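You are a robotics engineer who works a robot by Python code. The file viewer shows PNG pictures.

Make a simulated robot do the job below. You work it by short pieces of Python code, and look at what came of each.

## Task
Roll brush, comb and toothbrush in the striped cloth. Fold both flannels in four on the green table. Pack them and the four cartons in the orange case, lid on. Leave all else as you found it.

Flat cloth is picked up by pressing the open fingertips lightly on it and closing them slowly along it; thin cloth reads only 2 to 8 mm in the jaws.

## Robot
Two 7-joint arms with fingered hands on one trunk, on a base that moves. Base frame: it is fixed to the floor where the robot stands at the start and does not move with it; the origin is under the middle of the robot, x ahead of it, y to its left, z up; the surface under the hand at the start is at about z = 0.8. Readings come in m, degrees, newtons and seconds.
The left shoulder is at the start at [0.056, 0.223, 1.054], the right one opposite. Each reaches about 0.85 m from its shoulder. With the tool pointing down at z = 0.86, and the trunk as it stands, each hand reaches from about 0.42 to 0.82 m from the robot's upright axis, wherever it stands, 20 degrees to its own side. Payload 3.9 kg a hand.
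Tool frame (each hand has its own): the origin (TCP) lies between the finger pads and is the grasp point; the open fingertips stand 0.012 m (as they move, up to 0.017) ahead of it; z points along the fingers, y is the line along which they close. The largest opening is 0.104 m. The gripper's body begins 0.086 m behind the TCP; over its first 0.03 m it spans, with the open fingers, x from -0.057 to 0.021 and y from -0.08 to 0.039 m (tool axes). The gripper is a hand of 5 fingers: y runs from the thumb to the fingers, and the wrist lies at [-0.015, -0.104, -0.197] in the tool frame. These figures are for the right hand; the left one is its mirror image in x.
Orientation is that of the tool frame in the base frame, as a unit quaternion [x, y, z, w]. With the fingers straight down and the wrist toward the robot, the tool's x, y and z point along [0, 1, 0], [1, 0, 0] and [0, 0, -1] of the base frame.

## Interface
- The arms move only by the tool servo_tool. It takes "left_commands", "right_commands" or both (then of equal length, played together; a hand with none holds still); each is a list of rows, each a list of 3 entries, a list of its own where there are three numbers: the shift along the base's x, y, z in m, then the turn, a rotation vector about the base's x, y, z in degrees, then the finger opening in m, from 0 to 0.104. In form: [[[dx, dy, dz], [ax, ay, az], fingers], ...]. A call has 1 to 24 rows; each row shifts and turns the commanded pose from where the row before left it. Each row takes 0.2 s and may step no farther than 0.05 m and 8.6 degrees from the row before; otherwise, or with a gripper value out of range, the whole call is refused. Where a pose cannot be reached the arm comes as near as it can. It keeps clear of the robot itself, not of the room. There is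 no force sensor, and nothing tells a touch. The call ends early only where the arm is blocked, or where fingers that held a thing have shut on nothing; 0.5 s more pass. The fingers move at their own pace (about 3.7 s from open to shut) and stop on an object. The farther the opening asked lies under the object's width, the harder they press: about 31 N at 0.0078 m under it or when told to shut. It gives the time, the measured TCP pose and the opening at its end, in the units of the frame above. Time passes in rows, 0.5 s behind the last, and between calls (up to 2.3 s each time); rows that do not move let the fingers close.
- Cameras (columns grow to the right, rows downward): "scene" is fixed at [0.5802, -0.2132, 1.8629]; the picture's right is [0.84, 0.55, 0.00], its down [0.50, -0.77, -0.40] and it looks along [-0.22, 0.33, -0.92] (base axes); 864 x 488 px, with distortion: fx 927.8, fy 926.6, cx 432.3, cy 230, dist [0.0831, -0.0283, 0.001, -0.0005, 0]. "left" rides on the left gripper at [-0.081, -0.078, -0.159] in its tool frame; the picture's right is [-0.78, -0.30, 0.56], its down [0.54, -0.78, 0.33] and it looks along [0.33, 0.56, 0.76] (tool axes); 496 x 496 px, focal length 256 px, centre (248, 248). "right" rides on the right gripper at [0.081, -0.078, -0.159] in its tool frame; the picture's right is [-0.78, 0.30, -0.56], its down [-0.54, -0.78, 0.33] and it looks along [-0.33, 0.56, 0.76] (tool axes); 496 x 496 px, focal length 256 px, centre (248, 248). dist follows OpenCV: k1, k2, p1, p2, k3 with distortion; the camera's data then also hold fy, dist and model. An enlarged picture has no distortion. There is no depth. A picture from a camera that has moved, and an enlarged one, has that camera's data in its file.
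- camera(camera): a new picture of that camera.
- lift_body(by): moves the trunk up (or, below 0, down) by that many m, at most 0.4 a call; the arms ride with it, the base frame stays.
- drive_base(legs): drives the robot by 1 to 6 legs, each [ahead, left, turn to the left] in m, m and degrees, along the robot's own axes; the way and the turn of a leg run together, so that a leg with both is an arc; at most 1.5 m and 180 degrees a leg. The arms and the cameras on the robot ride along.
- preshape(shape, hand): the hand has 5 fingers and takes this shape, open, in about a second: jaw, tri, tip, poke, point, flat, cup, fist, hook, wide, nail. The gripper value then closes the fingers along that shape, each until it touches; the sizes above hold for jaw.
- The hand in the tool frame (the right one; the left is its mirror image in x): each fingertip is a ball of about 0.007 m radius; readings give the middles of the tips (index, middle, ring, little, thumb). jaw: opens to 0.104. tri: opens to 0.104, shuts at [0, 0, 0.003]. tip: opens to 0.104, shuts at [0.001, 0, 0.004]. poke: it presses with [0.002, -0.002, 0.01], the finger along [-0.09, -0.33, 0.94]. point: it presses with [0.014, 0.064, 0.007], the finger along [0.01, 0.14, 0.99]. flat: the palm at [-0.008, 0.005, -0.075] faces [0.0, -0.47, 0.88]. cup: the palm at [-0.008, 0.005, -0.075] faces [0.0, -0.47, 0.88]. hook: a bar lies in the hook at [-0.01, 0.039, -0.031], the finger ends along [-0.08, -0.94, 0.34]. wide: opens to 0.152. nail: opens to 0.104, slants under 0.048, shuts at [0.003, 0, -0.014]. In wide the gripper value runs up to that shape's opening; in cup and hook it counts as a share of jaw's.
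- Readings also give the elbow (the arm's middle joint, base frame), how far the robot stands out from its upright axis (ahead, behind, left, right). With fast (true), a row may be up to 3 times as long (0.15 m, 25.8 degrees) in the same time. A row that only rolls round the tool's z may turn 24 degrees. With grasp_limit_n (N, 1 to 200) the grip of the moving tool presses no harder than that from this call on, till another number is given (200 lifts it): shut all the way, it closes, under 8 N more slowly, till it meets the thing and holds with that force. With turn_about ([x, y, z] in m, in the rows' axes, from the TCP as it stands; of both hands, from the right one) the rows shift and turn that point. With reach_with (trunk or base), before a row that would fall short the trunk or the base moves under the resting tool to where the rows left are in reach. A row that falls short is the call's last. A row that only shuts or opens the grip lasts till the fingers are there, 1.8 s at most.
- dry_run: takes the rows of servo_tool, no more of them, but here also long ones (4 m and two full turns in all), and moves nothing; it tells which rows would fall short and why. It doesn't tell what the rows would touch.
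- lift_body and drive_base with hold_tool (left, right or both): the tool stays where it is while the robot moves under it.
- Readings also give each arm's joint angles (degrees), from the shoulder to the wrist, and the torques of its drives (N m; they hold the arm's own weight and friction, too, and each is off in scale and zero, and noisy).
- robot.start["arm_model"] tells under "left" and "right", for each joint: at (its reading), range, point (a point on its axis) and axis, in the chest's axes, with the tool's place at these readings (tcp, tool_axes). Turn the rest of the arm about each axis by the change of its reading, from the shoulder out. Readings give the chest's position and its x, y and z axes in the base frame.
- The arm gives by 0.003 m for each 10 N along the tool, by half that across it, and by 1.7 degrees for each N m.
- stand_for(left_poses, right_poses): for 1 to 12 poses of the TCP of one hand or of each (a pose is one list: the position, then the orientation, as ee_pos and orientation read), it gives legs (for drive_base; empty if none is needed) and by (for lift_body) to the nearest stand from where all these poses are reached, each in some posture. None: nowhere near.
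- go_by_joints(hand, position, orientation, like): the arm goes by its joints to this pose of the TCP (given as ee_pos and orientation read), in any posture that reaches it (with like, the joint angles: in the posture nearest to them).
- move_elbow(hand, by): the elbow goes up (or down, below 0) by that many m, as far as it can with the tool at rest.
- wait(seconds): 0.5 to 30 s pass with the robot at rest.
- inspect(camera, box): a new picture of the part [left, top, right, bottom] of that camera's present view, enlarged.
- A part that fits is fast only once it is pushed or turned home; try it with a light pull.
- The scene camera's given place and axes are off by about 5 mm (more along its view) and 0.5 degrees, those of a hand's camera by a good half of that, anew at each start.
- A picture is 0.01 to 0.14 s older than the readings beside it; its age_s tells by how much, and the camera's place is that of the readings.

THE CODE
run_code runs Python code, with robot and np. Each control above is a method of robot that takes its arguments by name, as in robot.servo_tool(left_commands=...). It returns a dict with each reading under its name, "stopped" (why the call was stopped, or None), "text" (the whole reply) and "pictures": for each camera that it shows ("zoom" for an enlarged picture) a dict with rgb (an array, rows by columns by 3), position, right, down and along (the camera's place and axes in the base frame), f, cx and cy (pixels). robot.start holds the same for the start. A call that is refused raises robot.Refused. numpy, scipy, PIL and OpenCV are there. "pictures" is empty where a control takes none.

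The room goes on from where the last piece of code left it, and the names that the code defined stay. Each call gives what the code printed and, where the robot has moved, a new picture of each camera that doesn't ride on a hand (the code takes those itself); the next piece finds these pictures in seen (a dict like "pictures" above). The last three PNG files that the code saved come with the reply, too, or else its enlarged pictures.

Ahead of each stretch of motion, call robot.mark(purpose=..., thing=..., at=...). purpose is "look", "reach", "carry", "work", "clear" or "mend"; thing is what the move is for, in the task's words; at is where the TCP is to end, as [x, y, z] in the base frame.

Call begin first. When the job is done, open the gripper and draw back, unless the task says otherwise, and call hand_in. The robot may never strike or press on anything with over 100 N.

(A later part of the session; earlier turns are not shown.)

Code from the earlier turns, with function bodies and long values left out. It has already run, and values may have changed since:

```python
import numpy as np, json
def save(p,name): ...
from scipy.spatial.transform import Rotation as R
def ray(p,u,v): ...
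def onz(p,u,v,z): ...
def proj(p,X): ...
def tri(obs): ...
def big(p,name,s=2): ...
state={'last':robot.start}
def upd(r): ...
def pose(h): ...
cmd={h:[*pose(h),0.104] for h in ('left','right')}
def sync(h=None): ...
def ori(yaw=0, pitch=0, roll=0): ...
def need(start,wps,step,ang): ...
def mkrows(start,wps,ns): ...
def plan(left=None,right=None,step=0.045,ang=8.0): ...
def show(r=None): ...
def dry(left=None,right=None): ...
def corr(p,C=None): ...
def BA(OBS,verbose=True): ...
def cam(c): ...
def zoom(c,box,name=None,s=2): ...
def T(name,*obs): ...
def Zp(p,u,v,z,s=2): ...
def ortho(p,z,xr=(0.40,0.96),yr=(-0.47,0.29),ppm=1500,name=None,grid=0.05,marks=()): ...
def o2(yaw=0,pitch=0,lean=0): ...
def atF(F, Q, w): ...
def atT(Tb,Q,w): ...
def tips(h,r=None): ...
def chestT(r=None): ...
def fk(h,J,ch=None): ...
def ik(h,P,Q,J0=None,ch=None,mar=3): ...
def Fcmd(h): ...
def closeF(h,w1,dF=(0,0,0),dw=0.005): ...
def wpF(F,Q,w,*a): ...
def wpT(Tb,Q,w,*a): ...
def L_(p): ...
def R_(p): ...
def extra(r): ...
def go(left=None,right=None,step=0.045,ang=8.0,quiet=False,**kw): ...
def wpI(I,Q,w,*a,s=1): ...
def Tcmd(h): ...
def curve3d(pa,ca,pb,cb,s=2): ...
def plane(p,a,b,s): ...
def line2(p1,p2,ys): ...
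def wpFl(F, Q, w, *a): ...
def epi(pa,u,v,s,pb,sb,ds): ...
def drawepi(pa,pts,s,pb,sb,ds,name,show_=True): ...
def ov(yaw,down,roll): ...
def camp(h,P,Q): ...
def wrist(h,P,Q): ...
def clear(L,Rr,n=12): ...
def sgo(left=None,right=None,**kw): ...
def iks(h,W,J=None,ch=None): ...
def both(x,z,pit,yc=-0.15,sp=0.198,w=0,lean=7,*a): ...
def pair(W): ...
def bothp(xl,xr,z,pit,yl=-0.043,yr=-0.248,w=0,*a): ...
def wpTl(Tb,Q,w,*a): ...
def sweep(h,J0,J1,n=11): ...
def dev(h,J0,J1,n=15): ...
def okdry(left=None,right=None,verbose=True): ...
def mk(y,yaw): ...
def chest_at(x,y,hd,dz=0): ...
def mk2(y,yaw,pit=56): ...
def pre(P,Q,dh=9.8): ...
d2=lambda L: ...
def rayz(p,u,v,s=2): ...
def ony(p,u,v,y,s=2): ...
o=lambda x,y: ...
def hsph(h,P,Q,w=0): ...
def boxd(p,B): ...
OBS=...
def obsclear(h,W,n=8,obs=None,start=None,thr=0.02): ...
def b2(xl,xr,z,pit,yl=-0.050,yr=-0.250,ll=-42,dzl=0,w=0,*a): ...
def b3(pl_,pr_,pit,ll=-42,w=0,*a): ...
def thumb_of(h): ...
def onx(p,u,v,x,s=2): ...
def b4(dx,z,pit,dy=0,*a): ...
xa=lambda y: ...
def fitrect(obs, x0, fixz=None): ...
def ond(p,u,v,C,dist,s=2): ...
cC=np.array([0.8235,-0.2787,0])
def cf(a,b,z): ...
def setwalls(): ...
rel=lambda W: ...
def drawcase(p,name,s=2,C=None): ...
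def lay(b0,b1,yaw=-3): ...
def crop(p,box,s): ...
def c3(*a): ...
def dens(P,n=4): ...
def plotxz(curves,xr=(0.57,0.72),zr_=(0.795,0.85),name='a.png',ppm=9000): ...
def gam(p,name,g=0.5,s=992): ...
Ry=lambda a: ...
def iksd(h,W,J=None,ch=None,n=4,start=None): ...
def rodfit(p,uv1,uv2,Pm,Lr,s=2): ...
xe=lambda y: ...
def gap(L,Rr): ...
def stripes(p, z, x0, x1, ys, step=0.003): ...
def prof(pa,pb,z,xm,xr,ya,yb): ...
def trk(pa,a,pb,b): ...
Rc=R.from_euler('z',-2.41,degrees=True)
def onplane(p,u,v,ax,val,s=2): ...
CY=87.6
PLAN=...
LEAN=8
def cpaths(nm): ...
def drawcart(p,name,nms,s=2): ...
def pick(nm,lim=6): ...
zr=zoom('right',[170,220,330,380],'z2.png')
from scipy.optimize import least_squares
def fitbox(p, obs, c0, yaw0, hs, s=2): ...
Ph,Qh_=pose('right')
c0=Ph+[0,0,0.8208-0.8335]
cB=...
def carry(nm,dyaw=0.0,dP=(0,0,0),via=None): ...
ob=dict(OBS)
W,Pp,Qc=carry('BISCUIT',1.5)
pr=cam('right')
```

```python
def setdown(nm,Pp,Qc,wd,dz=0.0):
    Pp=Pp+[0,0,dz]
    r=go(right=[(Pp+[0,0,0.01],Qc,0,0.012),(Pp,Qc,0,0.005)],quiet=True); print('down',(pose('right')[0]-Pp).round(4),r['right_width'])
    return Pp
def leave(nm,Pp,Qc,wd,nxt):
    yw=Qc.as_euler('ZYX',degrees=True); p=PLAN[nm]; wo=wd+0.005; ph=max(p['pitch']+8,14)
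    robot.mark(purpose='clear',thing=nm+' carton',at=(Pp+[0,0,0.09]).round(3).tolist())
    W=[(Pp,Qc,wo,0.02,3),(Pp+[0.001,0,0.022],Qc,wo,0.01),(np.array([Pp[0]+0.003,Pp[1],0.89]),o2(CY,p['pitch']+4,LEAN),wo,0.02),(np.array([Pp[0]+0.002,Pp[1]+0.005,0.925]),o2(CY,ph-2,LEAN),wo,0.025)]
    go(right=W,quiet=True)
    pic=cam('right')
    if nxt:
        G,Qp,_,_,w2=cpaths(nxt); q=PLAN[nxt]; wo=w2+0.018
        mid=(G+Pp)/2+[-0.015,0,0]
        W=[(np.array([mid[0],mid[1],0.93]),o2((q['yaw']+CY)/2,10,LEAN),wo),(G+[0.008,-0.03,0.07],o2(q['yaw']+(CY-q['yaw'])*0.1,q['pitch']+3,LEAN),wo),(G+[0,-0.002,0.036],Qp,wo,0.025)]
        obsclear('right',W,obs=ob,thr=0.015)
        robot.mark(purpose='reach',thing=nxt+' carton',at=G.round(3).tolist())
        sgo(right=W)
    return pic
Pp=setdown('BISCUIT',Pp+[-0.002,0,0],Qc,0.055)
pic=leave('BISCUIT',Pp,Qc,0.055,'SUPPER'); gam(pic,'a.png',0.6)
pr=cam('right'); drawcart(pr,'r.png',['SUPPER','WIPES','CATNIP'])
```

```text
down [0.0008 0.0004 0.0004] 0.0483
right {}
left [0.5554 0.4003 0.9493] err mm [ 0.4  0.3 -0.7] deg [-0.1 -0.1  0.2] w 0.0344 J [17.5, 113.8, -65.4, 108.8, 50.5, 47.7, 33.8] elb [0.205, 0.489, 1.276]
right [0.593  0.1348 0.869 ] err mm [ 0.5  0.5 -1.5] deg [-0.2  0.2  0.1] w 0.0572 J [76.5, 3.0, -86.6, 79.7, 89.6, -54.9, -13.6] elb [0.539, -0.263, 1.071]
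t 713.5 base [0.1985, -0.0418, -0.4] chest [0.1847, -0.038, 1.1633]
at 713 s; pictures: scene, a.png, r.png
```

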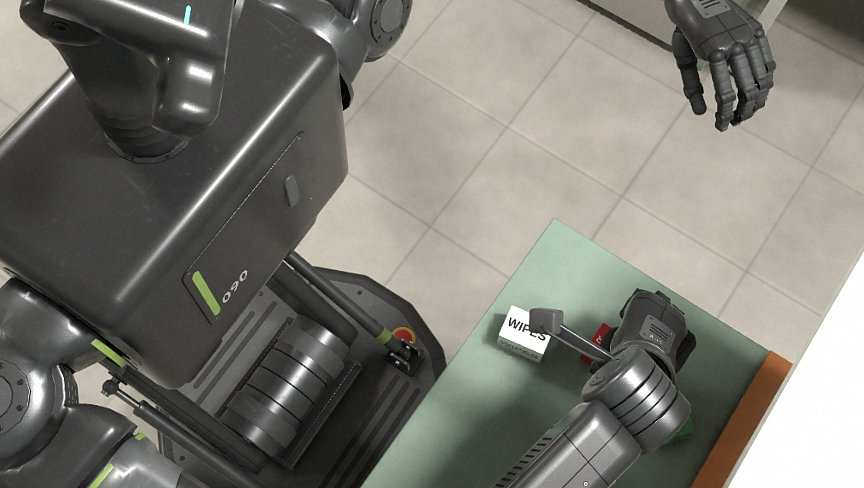

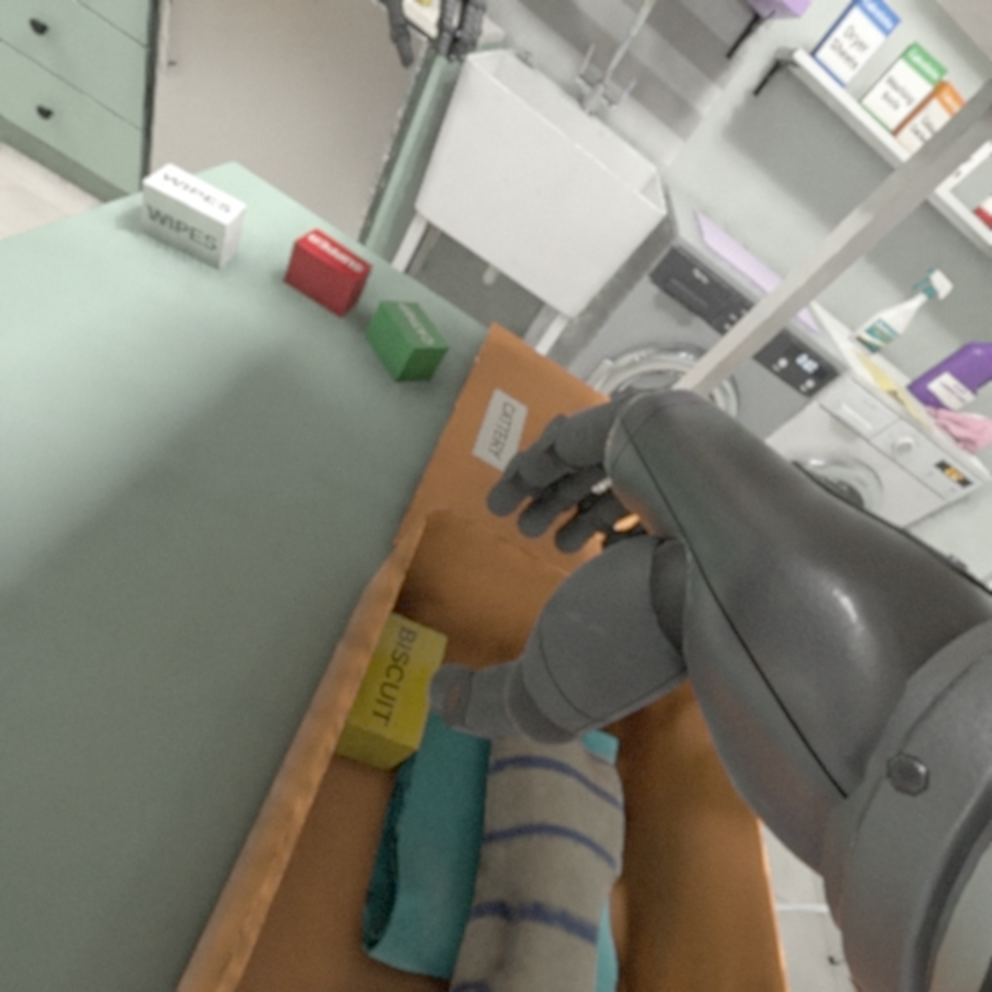

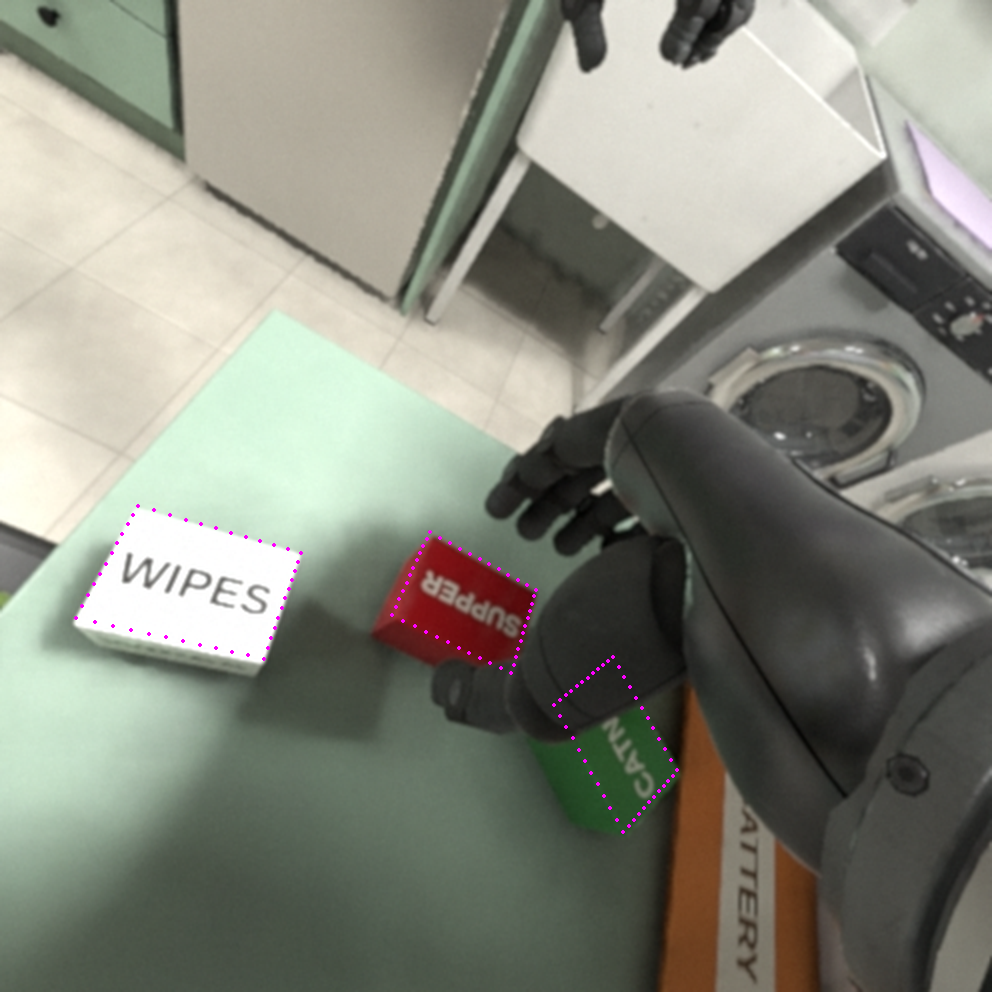

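```python
ob['BISCUIT_in']=(cf(-0.0745,0.100,0.8233),(0.0275,0.0195,0.0213),CY); ob.pop('SUPPER')
PLAN['SUPPER']['at']=(-0.0655,0.027)
pick('SUPPER')
zr=zoom('right',[170,220,330,380],'z2.png'); gam(zr,'z2.png',0.7)
W,Pp,Qc=carry('SUPPER')
obsclear('right',[(w[0],w[1],0.037) for w in W],obs=ob,thr=0.035)
sgo(right=W[:3],grasp_limit_n=6)
pr=cam('right'); gam(pr,'r.png',0.6)
```

```text
w 0.0355
left [0.5554 0.4006 0.9491] err mm [ 0.4  0.6 -0.9] deg [-0.2 -0.2  0.1] w 0.0344 J [17.4, 113.7, -65.4, 108.8, 50.4, 47.8, 33.8] elb [0.205, 0.489, 1.276]
right [0.5998 0.129  0.8888] err mm [ 1.3  0.7 -0.7] deg [-0.1  0.   0.2] w 0.0346 J [78.3, 3.8, -85.2, 80.2, 91.4, -56.6, -13.9] elb [0.542, -0.267, 1.082]
t 718.0 base [0.1985, -0.0418, -0.4] chest [0.1847, -0.0379, 1.1634]
[[0.5946 0.1539 0.8855]
 [0.6115 0.1521 0.8831]
 [0.6289 0.1503 0.8847]
 [0.6442 0.1466 0.8951]
 [0.5983 0.1019 0.8857]]
right {'nearwall': (0.013, 't_i', np.float64(5.0)), 'BISCUIT_in': (0.0226, 't_m', np.float64(5.0))}
left [0.5559 0.4005 0.949 ] err mm [ 0.9  0.5 -1. ] deg [-0.2 -0.2  0.1] w 0.0344 J [17.4, 113.7, -65.4, 108.5, 50.3, 48.1, 34.0] elb [0.206, 0.489, 1.275]
right [ 0.7584 -0.2485  0.9426] err mm [ 1.2  0.3 -1.4] deg [-0.3  0.3  0.1] w 0.0346 J [77.3, 34.8, -65.2, 49.4, 121.3, -88.3, -74.1] elb [0.494, -0.438, 1.095]
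t 720.9 base [0.1986, -0.0418, -0.4] chest [0.1855, -0.0397, 1.1627]
at 721 s; pictures: scene, z2.png, r.png
```

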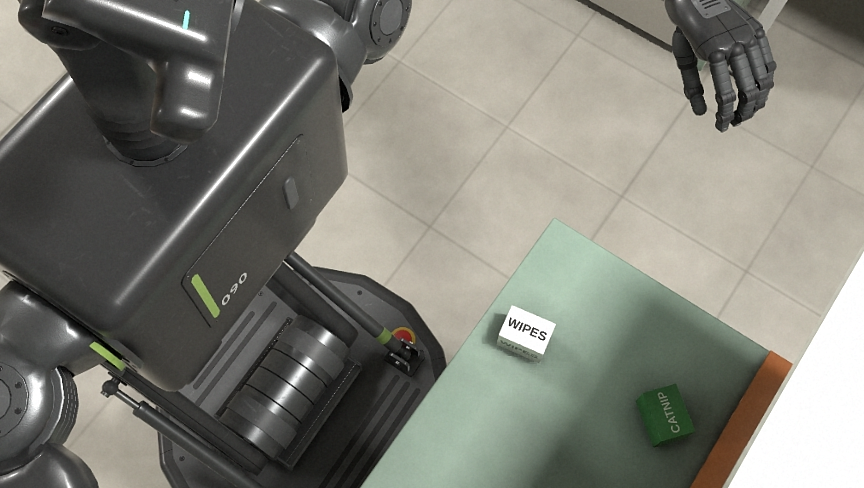

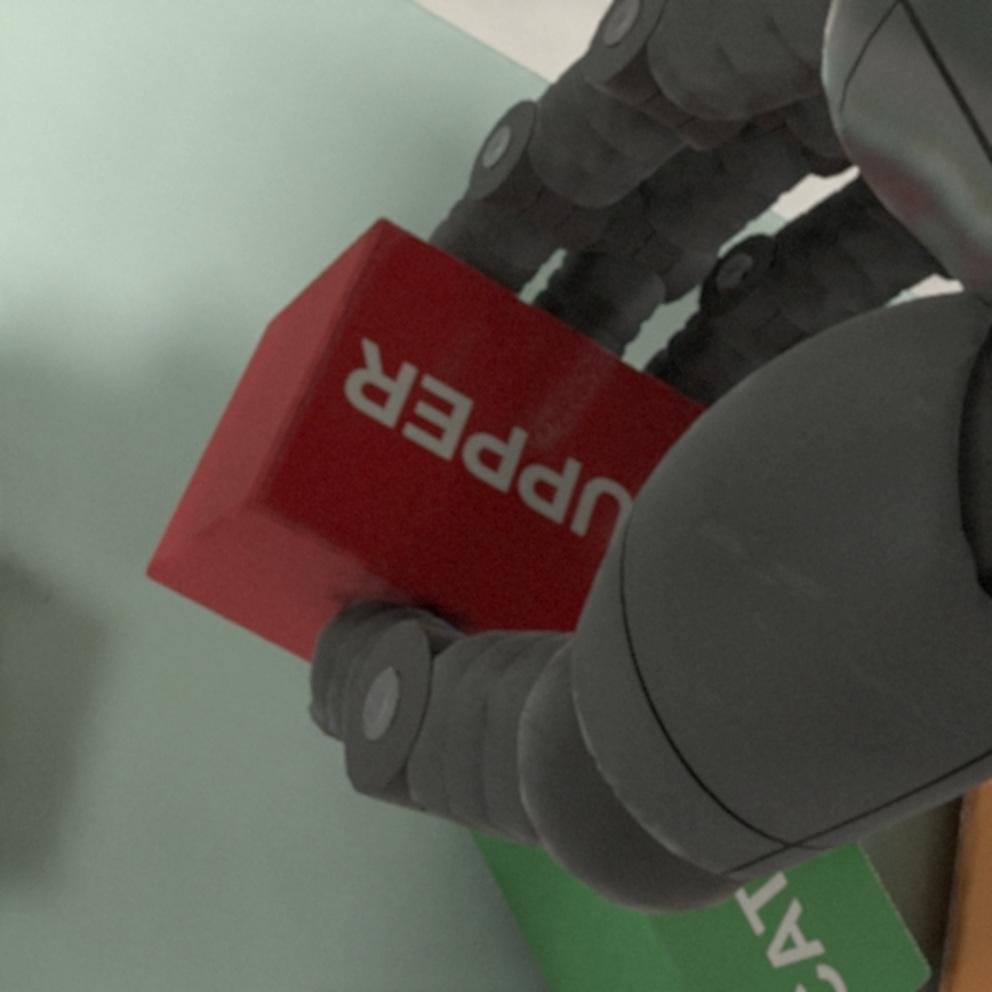

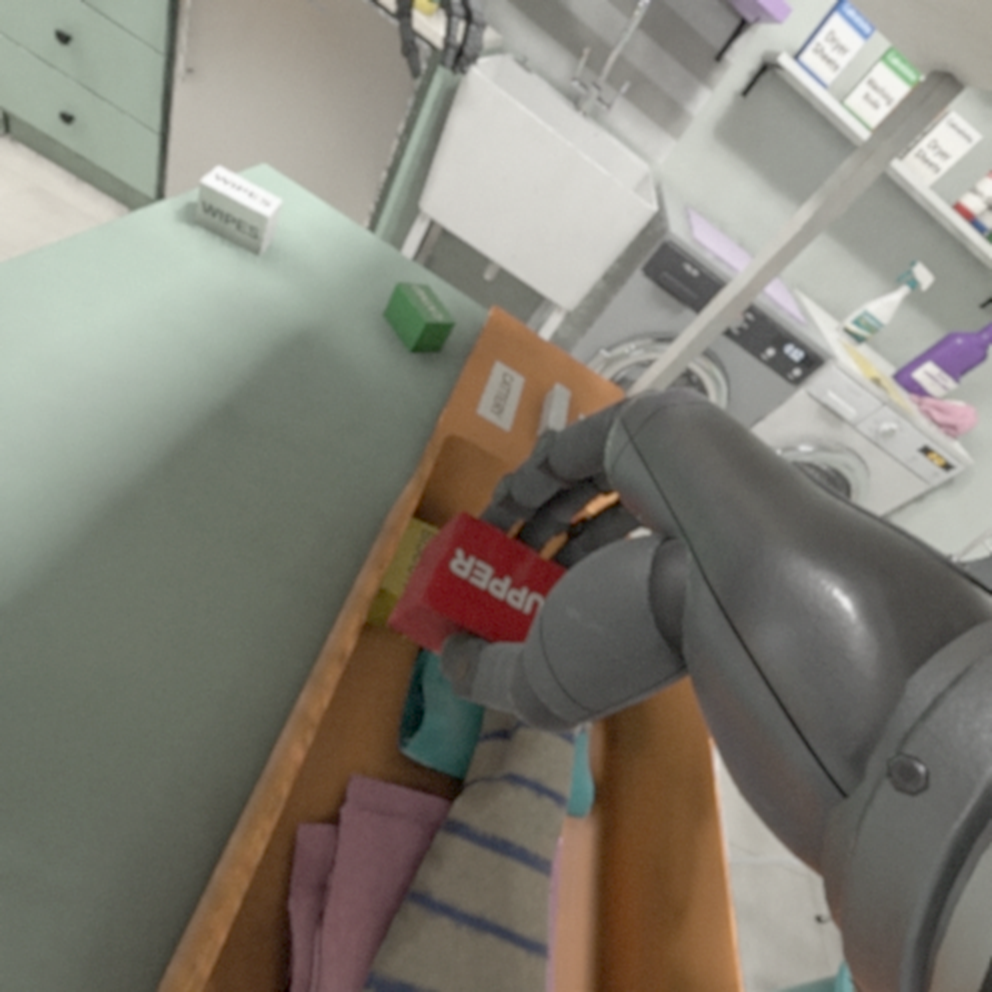

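```python
zr2=zoom('right',[170,220,330,380],'z2.png'); gam(zr2,'z2.png',0.6)
Ph,Qh_=pose('right')
def nearface(p,obs,yaw0,pitch,hs,off):
    Ph,Qh_=pose('right'); Rt=Qh_*o2(CY,pitch,LEAN).inv()
    c0=Ph+Rt.apply([off,0,0.8208-0.8335])
    q=corr(p)
    def f(x):
        Rq=R.from_rotvec(x[3:])*Rt*R.from_euler('z',yaw0,degrees=True)
        X=np.array([x[:3]+Rq.apply(np.array(o[0])*hs) for o in obs])
        return np.r_[(proj(q,X)*2-np.array([o[1] for o in obs])).ravel(),(x[:3]-c0)*[3000,3000,12000],x[3:]*100]
    r=least_squares(f,np.r_[c0,0,0,0]); x=r.x
    print('shift from plan',(x[:3]-c0).round(4),'turn',np.degrees(x[3:]).round(1),'res',r.fun[:-6].round(1),'case coords',Rc.inv().apply(x[:3]-cC).round(4))
nearface(zr2,[((-1,1,1),(383,217)),((-1,-1,1),(252,500)),((-1,-1,-1),(146,572)),((-1,1,-1),(268,325))],CY-90,0,np.array([0.0275,0.0195,0.0213]),0.005)
```

```text
shift from plan [ 0.0008 -0.002  -0.0002] turn [ 0.7 -0.  -1.3] res [ 0.9 -6.2 -0.3  1.4  0.4  3.2  0.1 -2.3] case coords [-0.0605  0.0287  0.9301]
at 721 s; pictures: z2.png
```

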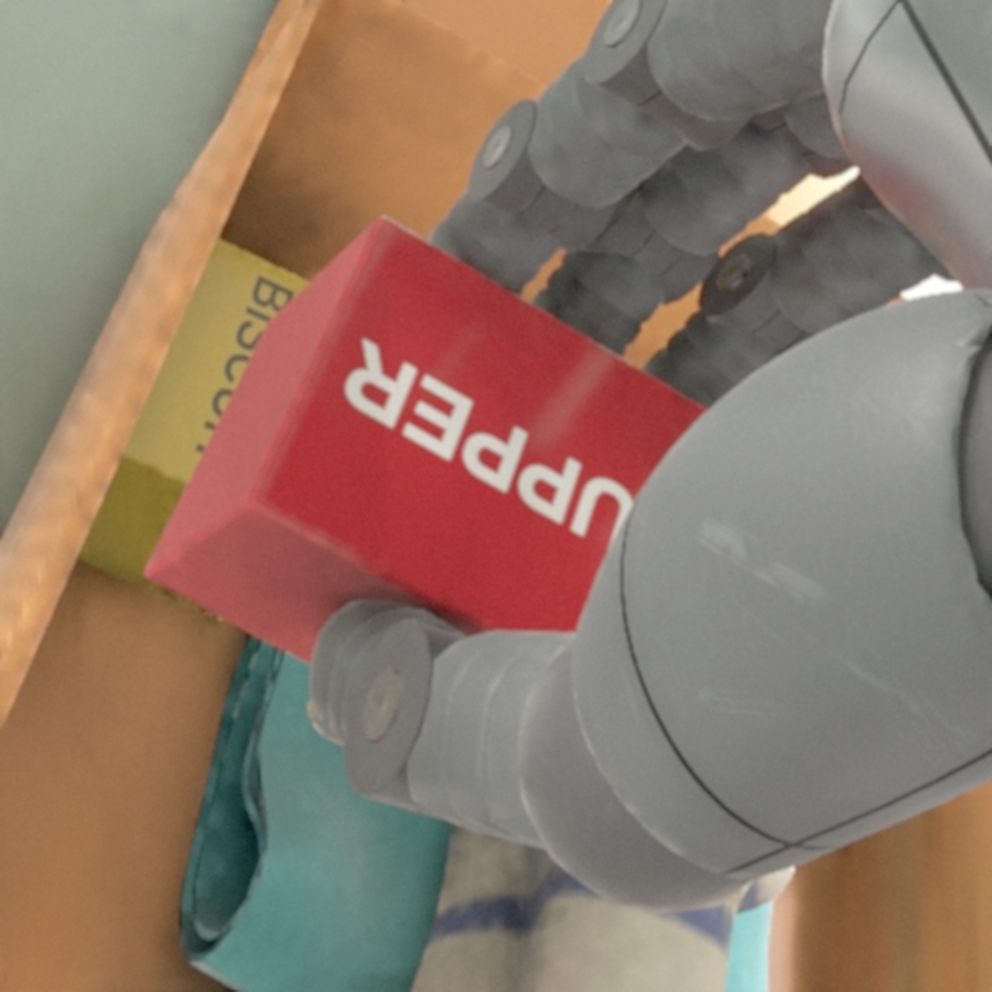

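```python
sh=np.array([-0.002,0.001,0])
W2=[(w[0]+sh,*w[1:]) for w in W[3:]]; Pp=Pp+sh
go(right=W2+[(Pp+[0,0,0.01],Qc,0,0.012),(Pp,Qc,0,0.005)],quiet=True,grasp_limit_n=6); print('down',(pose('right')[0]-Pp).round(4),state['last']['right_width'])
pic=leave('SUPPER',Pp,Qc,0.039,'CATNIP'); gam(pic,'a.png',0.6)
pr=cam('right'); drawcart(pr,'r.png',['WIPES','CATNIP'])
```

```text
down [ 0.0018  0.0004 -0.0014] 0.0361
right {}
left [0.5555 0.4007 0.9491] err mm [ 0.5  0.7 -0.9] deg [-0.2 -0.2  0.1] w 0.0344 J [17.4, 113.8, -65.4, 108.8, 50.4, 47.8, 33.8] elb [0.205, 0.489, 1.276]
right [0.6779 0.1084 0.8679] err mm [ 1.7  0.2 -2.6] deg [-0.1  0.4  0.2] w 0.056 J [78.3, 7.1, -88.5, 81.0, 65.4, -51.0, 30.9] elb [0.54, -0.286, 1.081]
t 729.6 base [0.1985, -0.0418, -0.4] chest [0.1849, -0.0377, 1.1634]
at 730 s; pictures: scene, a.png, r.png
```

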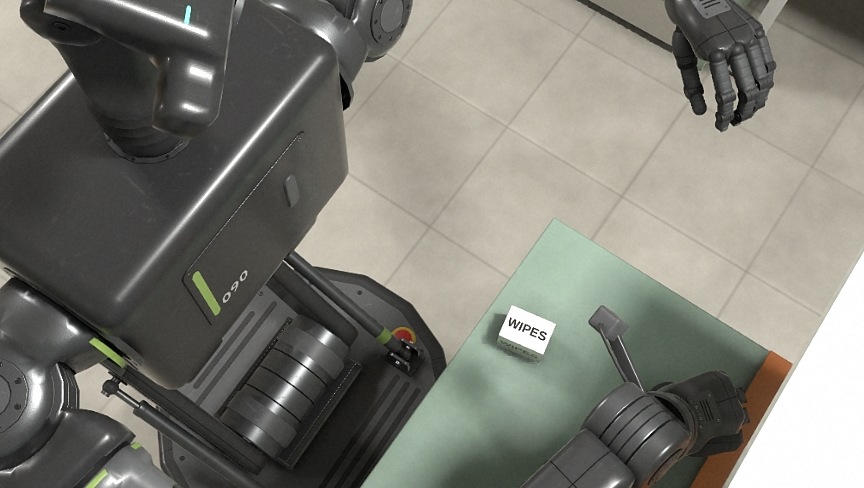

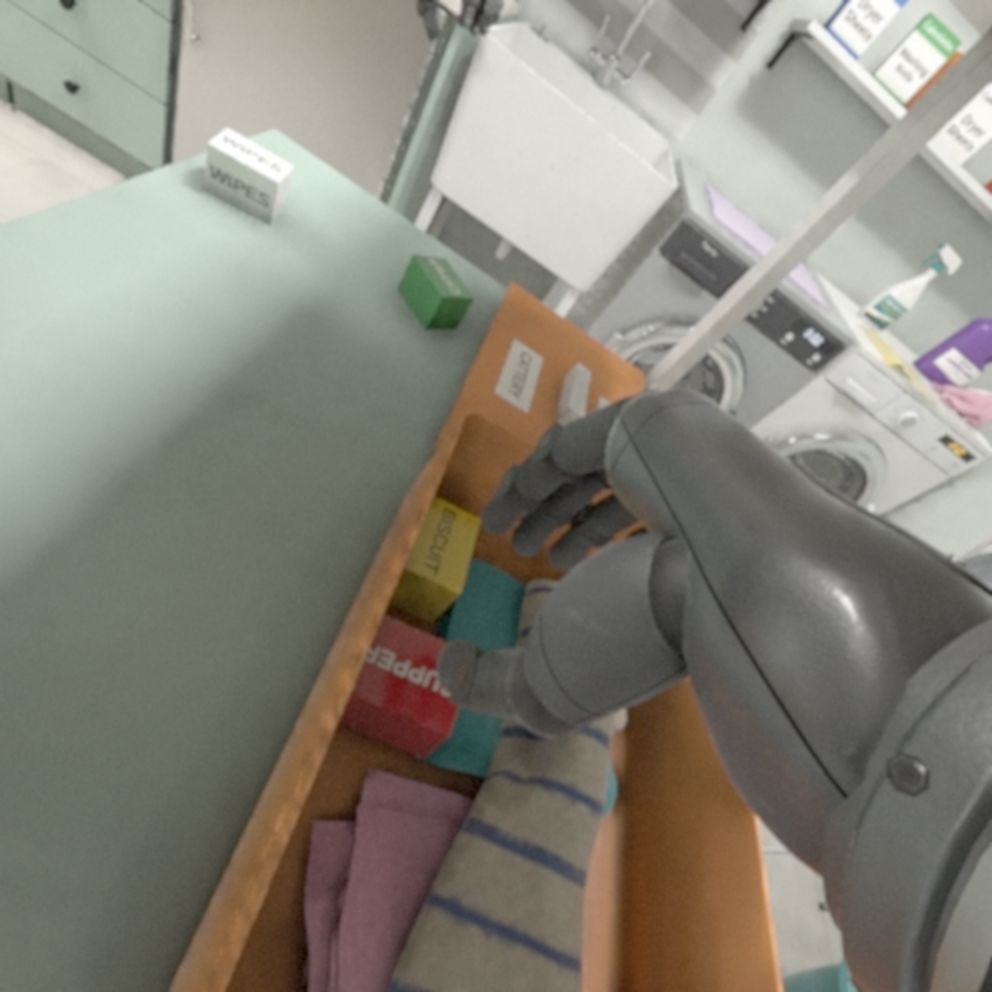

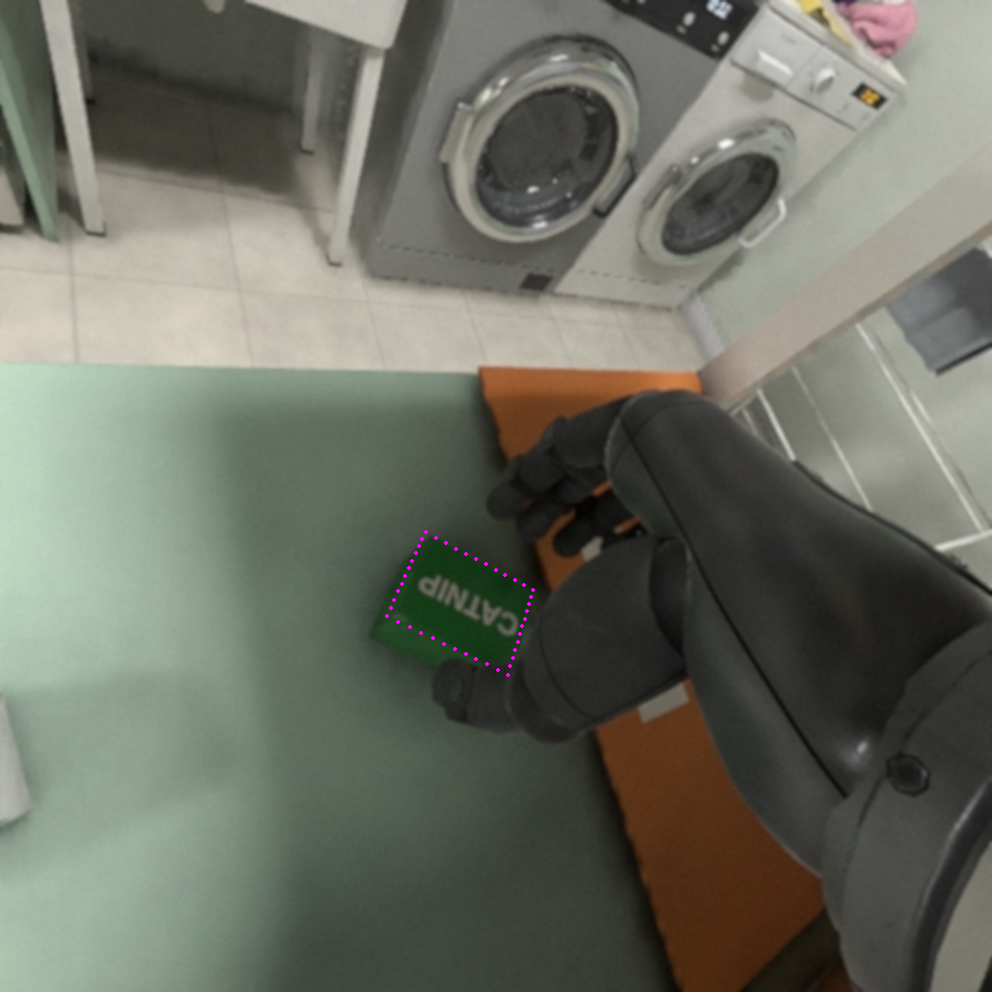

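```python
ob['SUPPER_in']=(cf(-0.067,0.027,0.828),(0.0275,0.0195,0.0213),CY-90); ob.pop('CATNIP')
PLAN['CATNIP']['at']=(-0.0655,-0.038)
pick('CATNIP')
W,Pp,Qc=carry('CATNIP',via=(0.705,-0.09))
obsclear('right',[(w[0],w[1],0.037) for w in W],obs=ob,thr=0.035); iksd('right',W[:3])
sgo(right=W[:3],grasp_limit_n=6)
pr=cam('right'); gam(pr,'r.png',0.6)
zr2=zoom('right',[170,220,330,380],'z2.png'); gam(zr2,'z2.png',0.55)
zr3=zoom('right',[130,326,300,496],'z3.png'); gam(zr3,'z3.png',0.55)
```

```text
w 0.035
left [0.5555 0.4006 0.9491] err mm [ 0.5  0.6 -0.9] deg [-0.2 -0.2  0.1] w 0.0344 J [17.4, 113.7, -65.4, 108.7, 50.4, 47.8, 33.8] elb [0.205, 0.489, 1.276]
right [0.6831 0.1019 0.8874] err mm [ 0.9 -0.3 -2.1] deg [-0.   0.3  0.2] w 0.0352 J [80.0, 8.0, -87.3, 81.7, 67.6, -52.4, 29.7] elb [0.542, -0.292, 1.091]
t 734.2 base [0.1986, -0.0418, -0.4] chest [0.1848, -0.0381, 1.1636]
[[0.6938 0.1242 0.8839]
 [0.7063 0.1139 0.8821]
 [0.7184 0.0998 0.8836]
 [0.73   0.0894 0.8933]
 [0.664  0.0825 0.8849]]
right {'nearwall': (0.013, 't_i', np.float64(5.0)), 'SUPPER_in': (0.0194, 't_m', np.float64(5.0))}
right [ 0.705 -0.09   0.942] [ 73.  38. -71.  90. 102. -54. -26.] 0.0 0.0 elb [ 0.48 -0.45  1.08] wr [ 0.69 -0.24  1.11]
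right [ 0.734 -0.289  0.946] [ 74.  41. -62.  55. 121. -90. -74.] 0.0 0.0 elb [ 0.47 -0.47  1.09] wr [ 0.77 -0.44  1.11]
right [ 0.754 -0.314  0.944] [ 78.  37. -62.  40. 120. -96. -82.] 0.0 0.0 elb [ 0.49 -0.45  1.1 ] wr [ 0.79 -0.46  1.11]
left [0.5559 0.4004 0.9489] err mm [ 0.9  0.4 -1.1] deg [-0.2 -0.2  0.1] w 0.0344 J [17.3, 113.6, -65.4, 108.4, 50.3, 48.1, 34.0] elb [0.206, 0.489, 1.275]
right [ 0.7564 -0.3133  0.9418] err mm [ 1.9  0.4 -2.2] deg [0.  0.  0.1] w 0.0331 J [78.5, 36.8, -64.9, 40.3, 121.8, -95.3, -82.3] elb [0.489, -0.447, 1.103]
t 737.5 base [0.1986, -0.0418, -0.4] chest [0.1854, -0.0398, 1.1634]
at 737 s; pictures: scene, r.png, z2.png, z3.png
```

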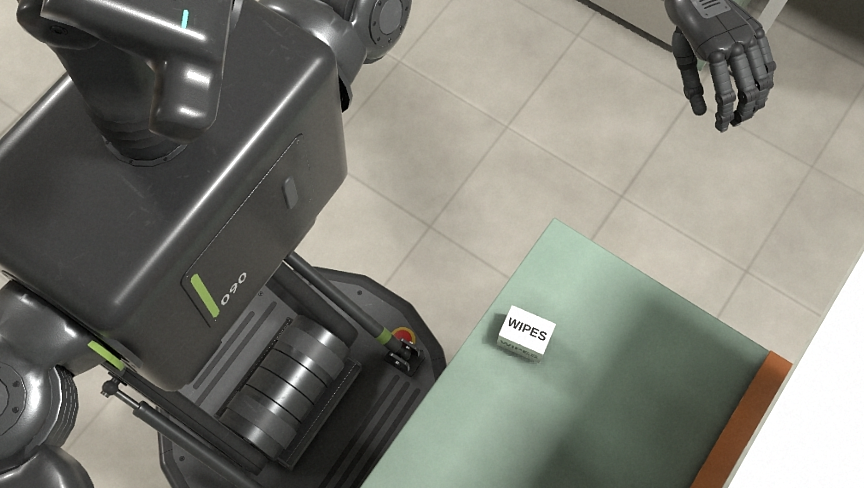

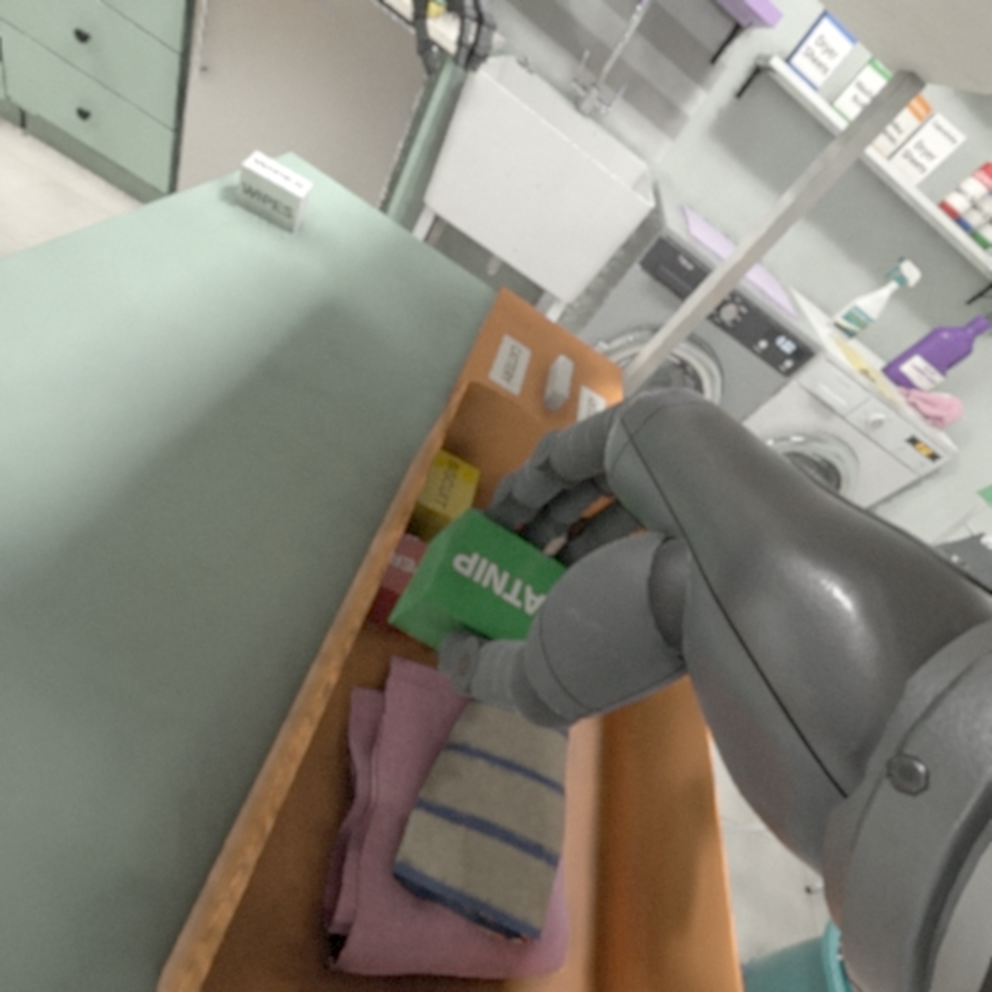

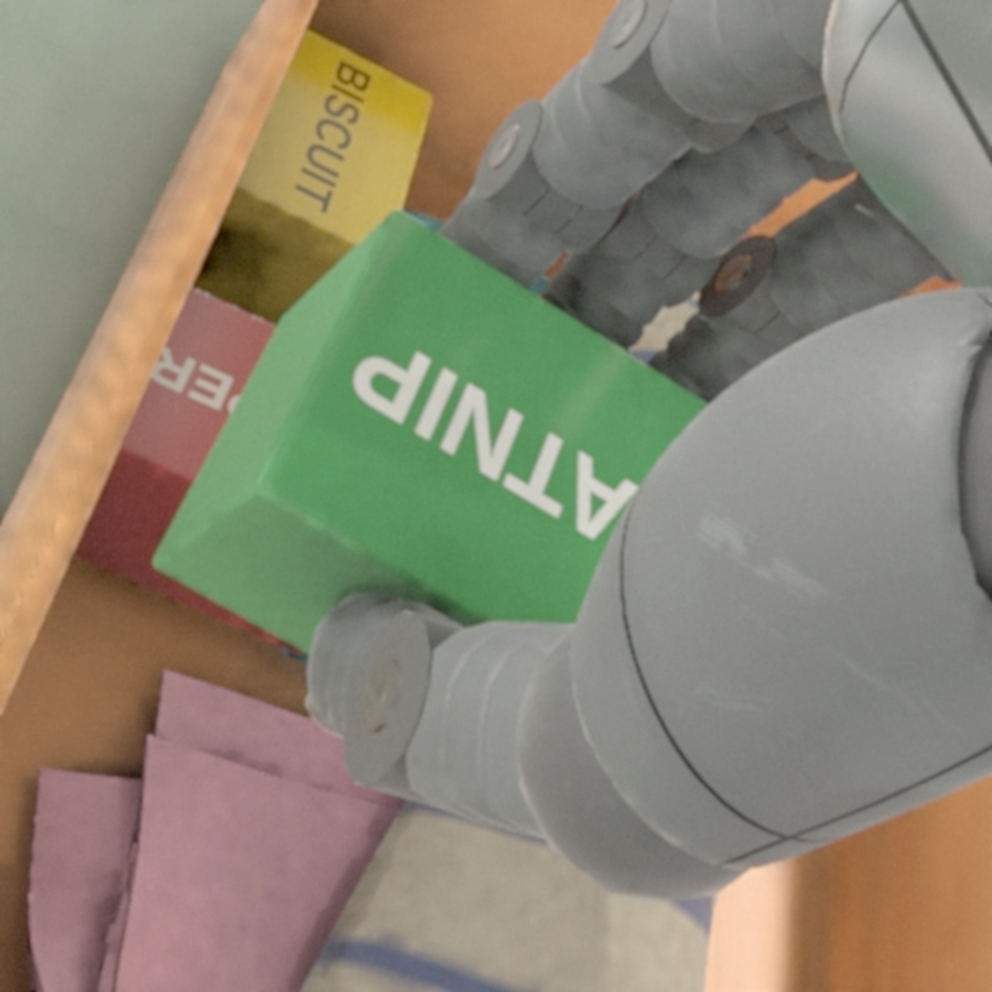

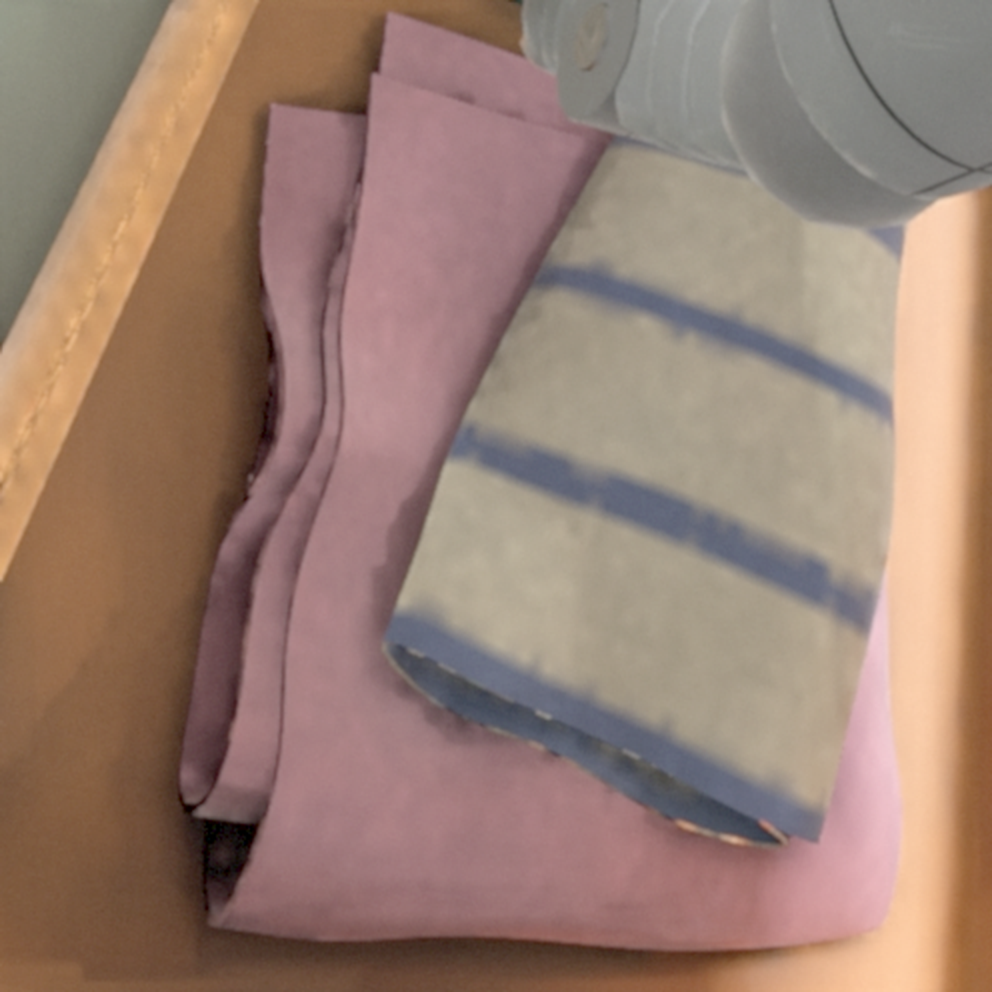

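```python
nearface(zr2,[((-1,1,1),(397,208)),((-1,-1,1),(262,490)),((-1,-1,-1),(153,565)),((-1,1,-1),(280,320))],CY-90,0,np.array([0.0275,0.0195,0.0213]),0.005)
sh=np.array([-0.003,0.0,0.001])
W2=[(w[0]+sh,*w[1:]) for w in W[3:]]; Pp=Pp+sh
go(right=W2+[(Pp+[0,0,0.01],Qc,0,0.012),(Pp,Qc,0,0.005)],quiet=True,grasp_limit_n=6); print('down',(pose('right')[0]-Pp).round(4),state['last']['right_width'])
pic=leave('CATNIP',Pp,Qc,0.039,'WIPES'); gam(pic,'a.png',0.6)
pr=cam('right'); drawcart(pr,'r.png',['WIPES'])
```

```text
shift from plan [ 0.0017 -0.0012 -0.0001] turn [ 0.4  0.4 -2.3] res [-0.2 -2.3 -0.2  0.3  0.9  1.3 -1.5 -1.8] case coords [-0.0588 -0.0352  0.9295]
down [ 0.0017 -0.0004 -0.0017] 0.0342
right {}
left [0.5552 0.4007 0.9492] err mm [ 0.2  0.7 -0.8] deg [-0.2 -0.2  0.1] w 0.0344 J [17.5, 113.8, -65.4, 108.8, 50.4, 47.8, 33.8] elb [0.205, 0.489, 1.276]
right [0.5014 0.1002 0.8679] err mm [ 2.4 -0.2 -2.6] deg [-0.2  0.1  0. ] w 0.0559 J [76.8, 6.3, -89.2, 97.3, 85.9, -61.3, -7.3] elb [0.539, -0.281, 1.072]
t 747.2 base [0.1985, -0.0418, -0.4] chest [0.1846, -0.0379, 1.1629]
at 747 s; pictures: scene, a.png, r.png
```

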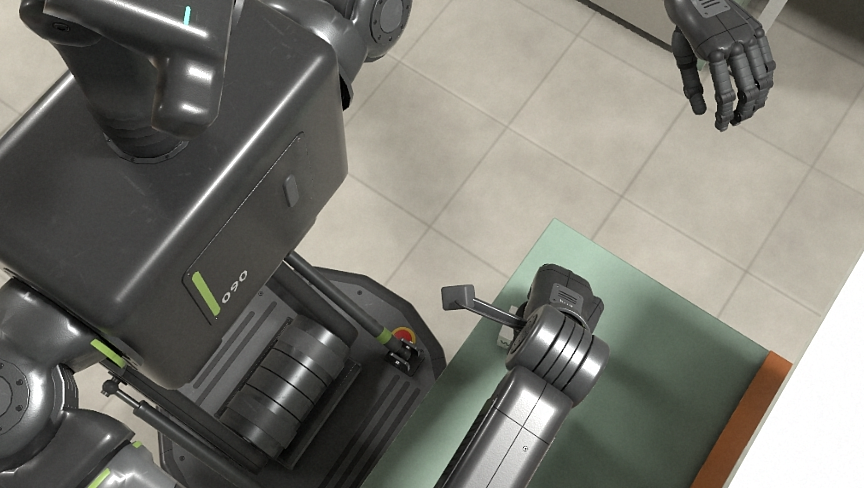

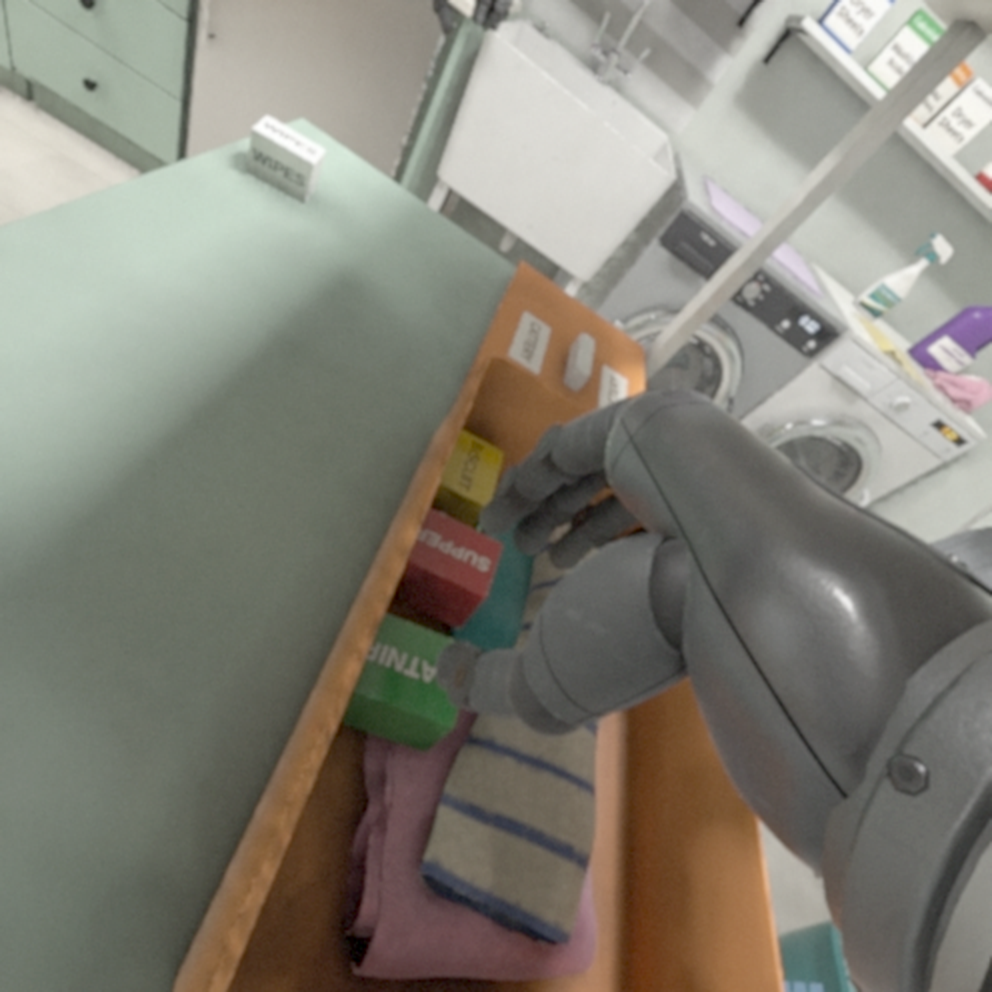

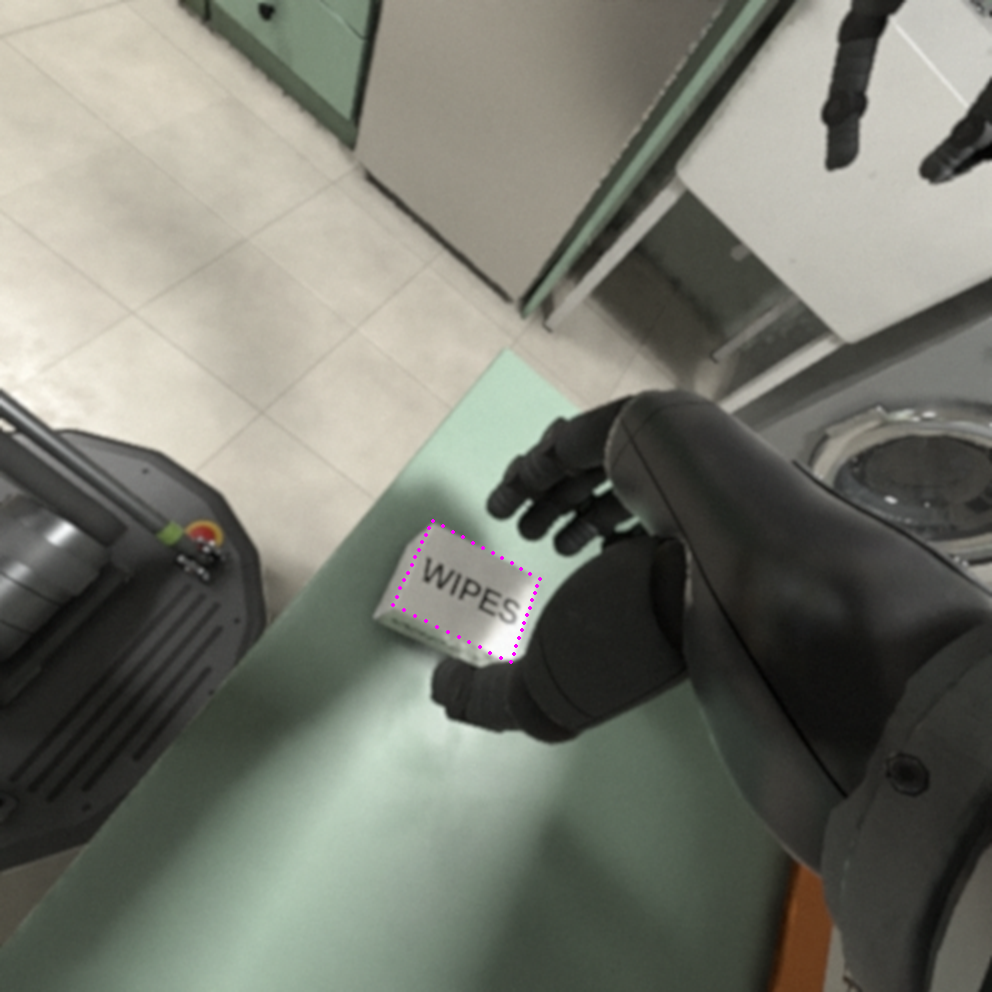

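```python
ob['CATNIP_in']=(cf(-0.065,-0.038,0.826),(0.0275,0.0195,0.0213),CY-90); ob.pop('WIPES')
PLAN['WIPES']['at']=(-0.0665,-0.102)
W,Pp,Qc=carry('WIPES',dyaw=0,via=(0.64,-0.16))
Wt=[(w[0],w[1],0.037) for w in W]+[(Pp,Qc,0.044)]
obsclear('right',Wt,obs=ob,thr=0.05); iksd('right',Wt);
```

```text
right {'table': (0.027, 't_m', np.float64(6.0)), 'shelf': (0.0359, 'wrist', np.float64(1.0)), 'nearwall': (0.011, 't_i', np.float64(6.0)), 'rightwall': (0.0112, 'thm', np.float64(6.0)), 'CATNIP_in': (0.008, 't_r', np.float64(6.0))}
right [ 0.64  -0.16   0.942] [ 71.  45. -67.  91. 118. -73. -54.] 0.0 0.0 elb [ 0.45 -0.48  1.08] wr [ 0.69 -0.3   1.11]
right [ 0.731 -0.353  0.946] [ 77.  43. -64.  45. 123. -97. -83.] 0.0 0.0 elb [ 0.47 -0.48  1.1 ] wr [ 0.77 -0.5   1.11]
right [ 0.751 -0.378  0.944] [  82.   34.  -66.   22.  120. -105.  -94.] 0.0 0.0 elb [ 0.5  -0.43  1.12] wr [ 0.79 -0.53  1.11]
right [ 0.75  -0.378  0.905] [ 80.  37. -70.  33. 115. -97. -89.] 0.0 0.0 elb [ 0.49 -0.45  1.11] wr [ 0.79 -0.5   1.09]
right [ 0.749 -0.378  0.872] [ 78.  38. -74.  40. 109. -91. -84.] 0.0 0.0 elb [ 0.49 -0.45  1.1 ] wr [ 0.79 -0.46  1.08]
right [ 0.748 -0.378  0.842] [ 76.  36. -74.  37. 108. -89. -87.] 0.0 0.0 elb [ 0.49 -0.44  1.09] wr [ 0.79 -0.46  1.05]
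at 747 s; pictures: none, as the robot has not moved
```

```python
W[1]=(W[1][0],o2(CY,11,5),0,0.04); W[2]=(W[2][0],o2(CY,11,5),0,0.02); W[3]=(W[3][0],o2(CY,2,7),0,0.016)
pick('WIPES')
obsclear('right',[(w[0],w[1],0.037) for w in W],obs=ob,thr=0.035)
sgo(right=W[:3],grasp_limit_n=6)
pr=cam('right'); gam(pr,'r.png',0.6)
zr2=zoom('right',[170,220,330,380],'z2.png'); gam(zr2,'z2.png',0.7)
zr3=zoom('right',[170,310,320,460],'z3.png'); gam(zr3,'z3.png',0.55)
```

```text
w 0.0355
left [0.5552 0.4006 0.9492] err mm [ 0.2  0.6 -0.8] deg [-0.2 -0.2  0.1] w 0.0344 J [17.4, 113.7, -65.4, 108.7, 50.4, 47.8, 33.8] elb [0.205, 0.489, 1.276]
right [0.5067 0.0941 0.8873] err mm [ 1.7 -0.3 -2.2] deg [-0.2  0.1  0. ] w 0.0355 J [78.6, 7.3, -87.6, 98.1, 88.0, -62.9, -7.5] elb [0.541, -0.287, 1.083]
t 751.7 base [0.1986, -0.0418, -0.4] chest [0.1846, -0.038, 1.1635]
[[0.4969 0.117  0.8809]
 [0.5136 0.1197 0.8797]
 [0.5298 0.1216 0.8803]
 [0.5468 0.1212 0.8907]
 [0.5085 0.0681 0.8877]]
right {'shelf': (0.0277, 'wrist', np.float64(2.0)), 'nearwall': (0.012, 't_i', np.float64(5.0)), 'rightwall': (0.0229, 'thm', np.float64(5.0)), 'CATNIP_in': (0.0187, 't_m', np.float64(5.0))}
left [0.5556 0.4001 0.9492] err mm [ 0.6  0.1 -0.8] deg [-0.2 -0.2  0.1] w 0.0344 J [17.3, 113.7, -65.4, 108.4, 50.3, 48.1, 34.0] elb [0.206, 0.489, 1.275]
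right [ 0.7532 -0.378   0.942 ] err mm [ 2.4 -0.5 -2. ] deg [-0.2  0.1 -0. ] w 0.0355 J [80.5, 39.9, -65.9, 34.9, 119.2, -98.6, -89.3] elb [0.481, -0.461, 1.114]
t 756.0 base [0.1985, -0.0418, -0.4] chest [0.1851, -0.0402, 1.1631]
at 756 s; pictures: scene, r.png, z2.png, z3.png
```

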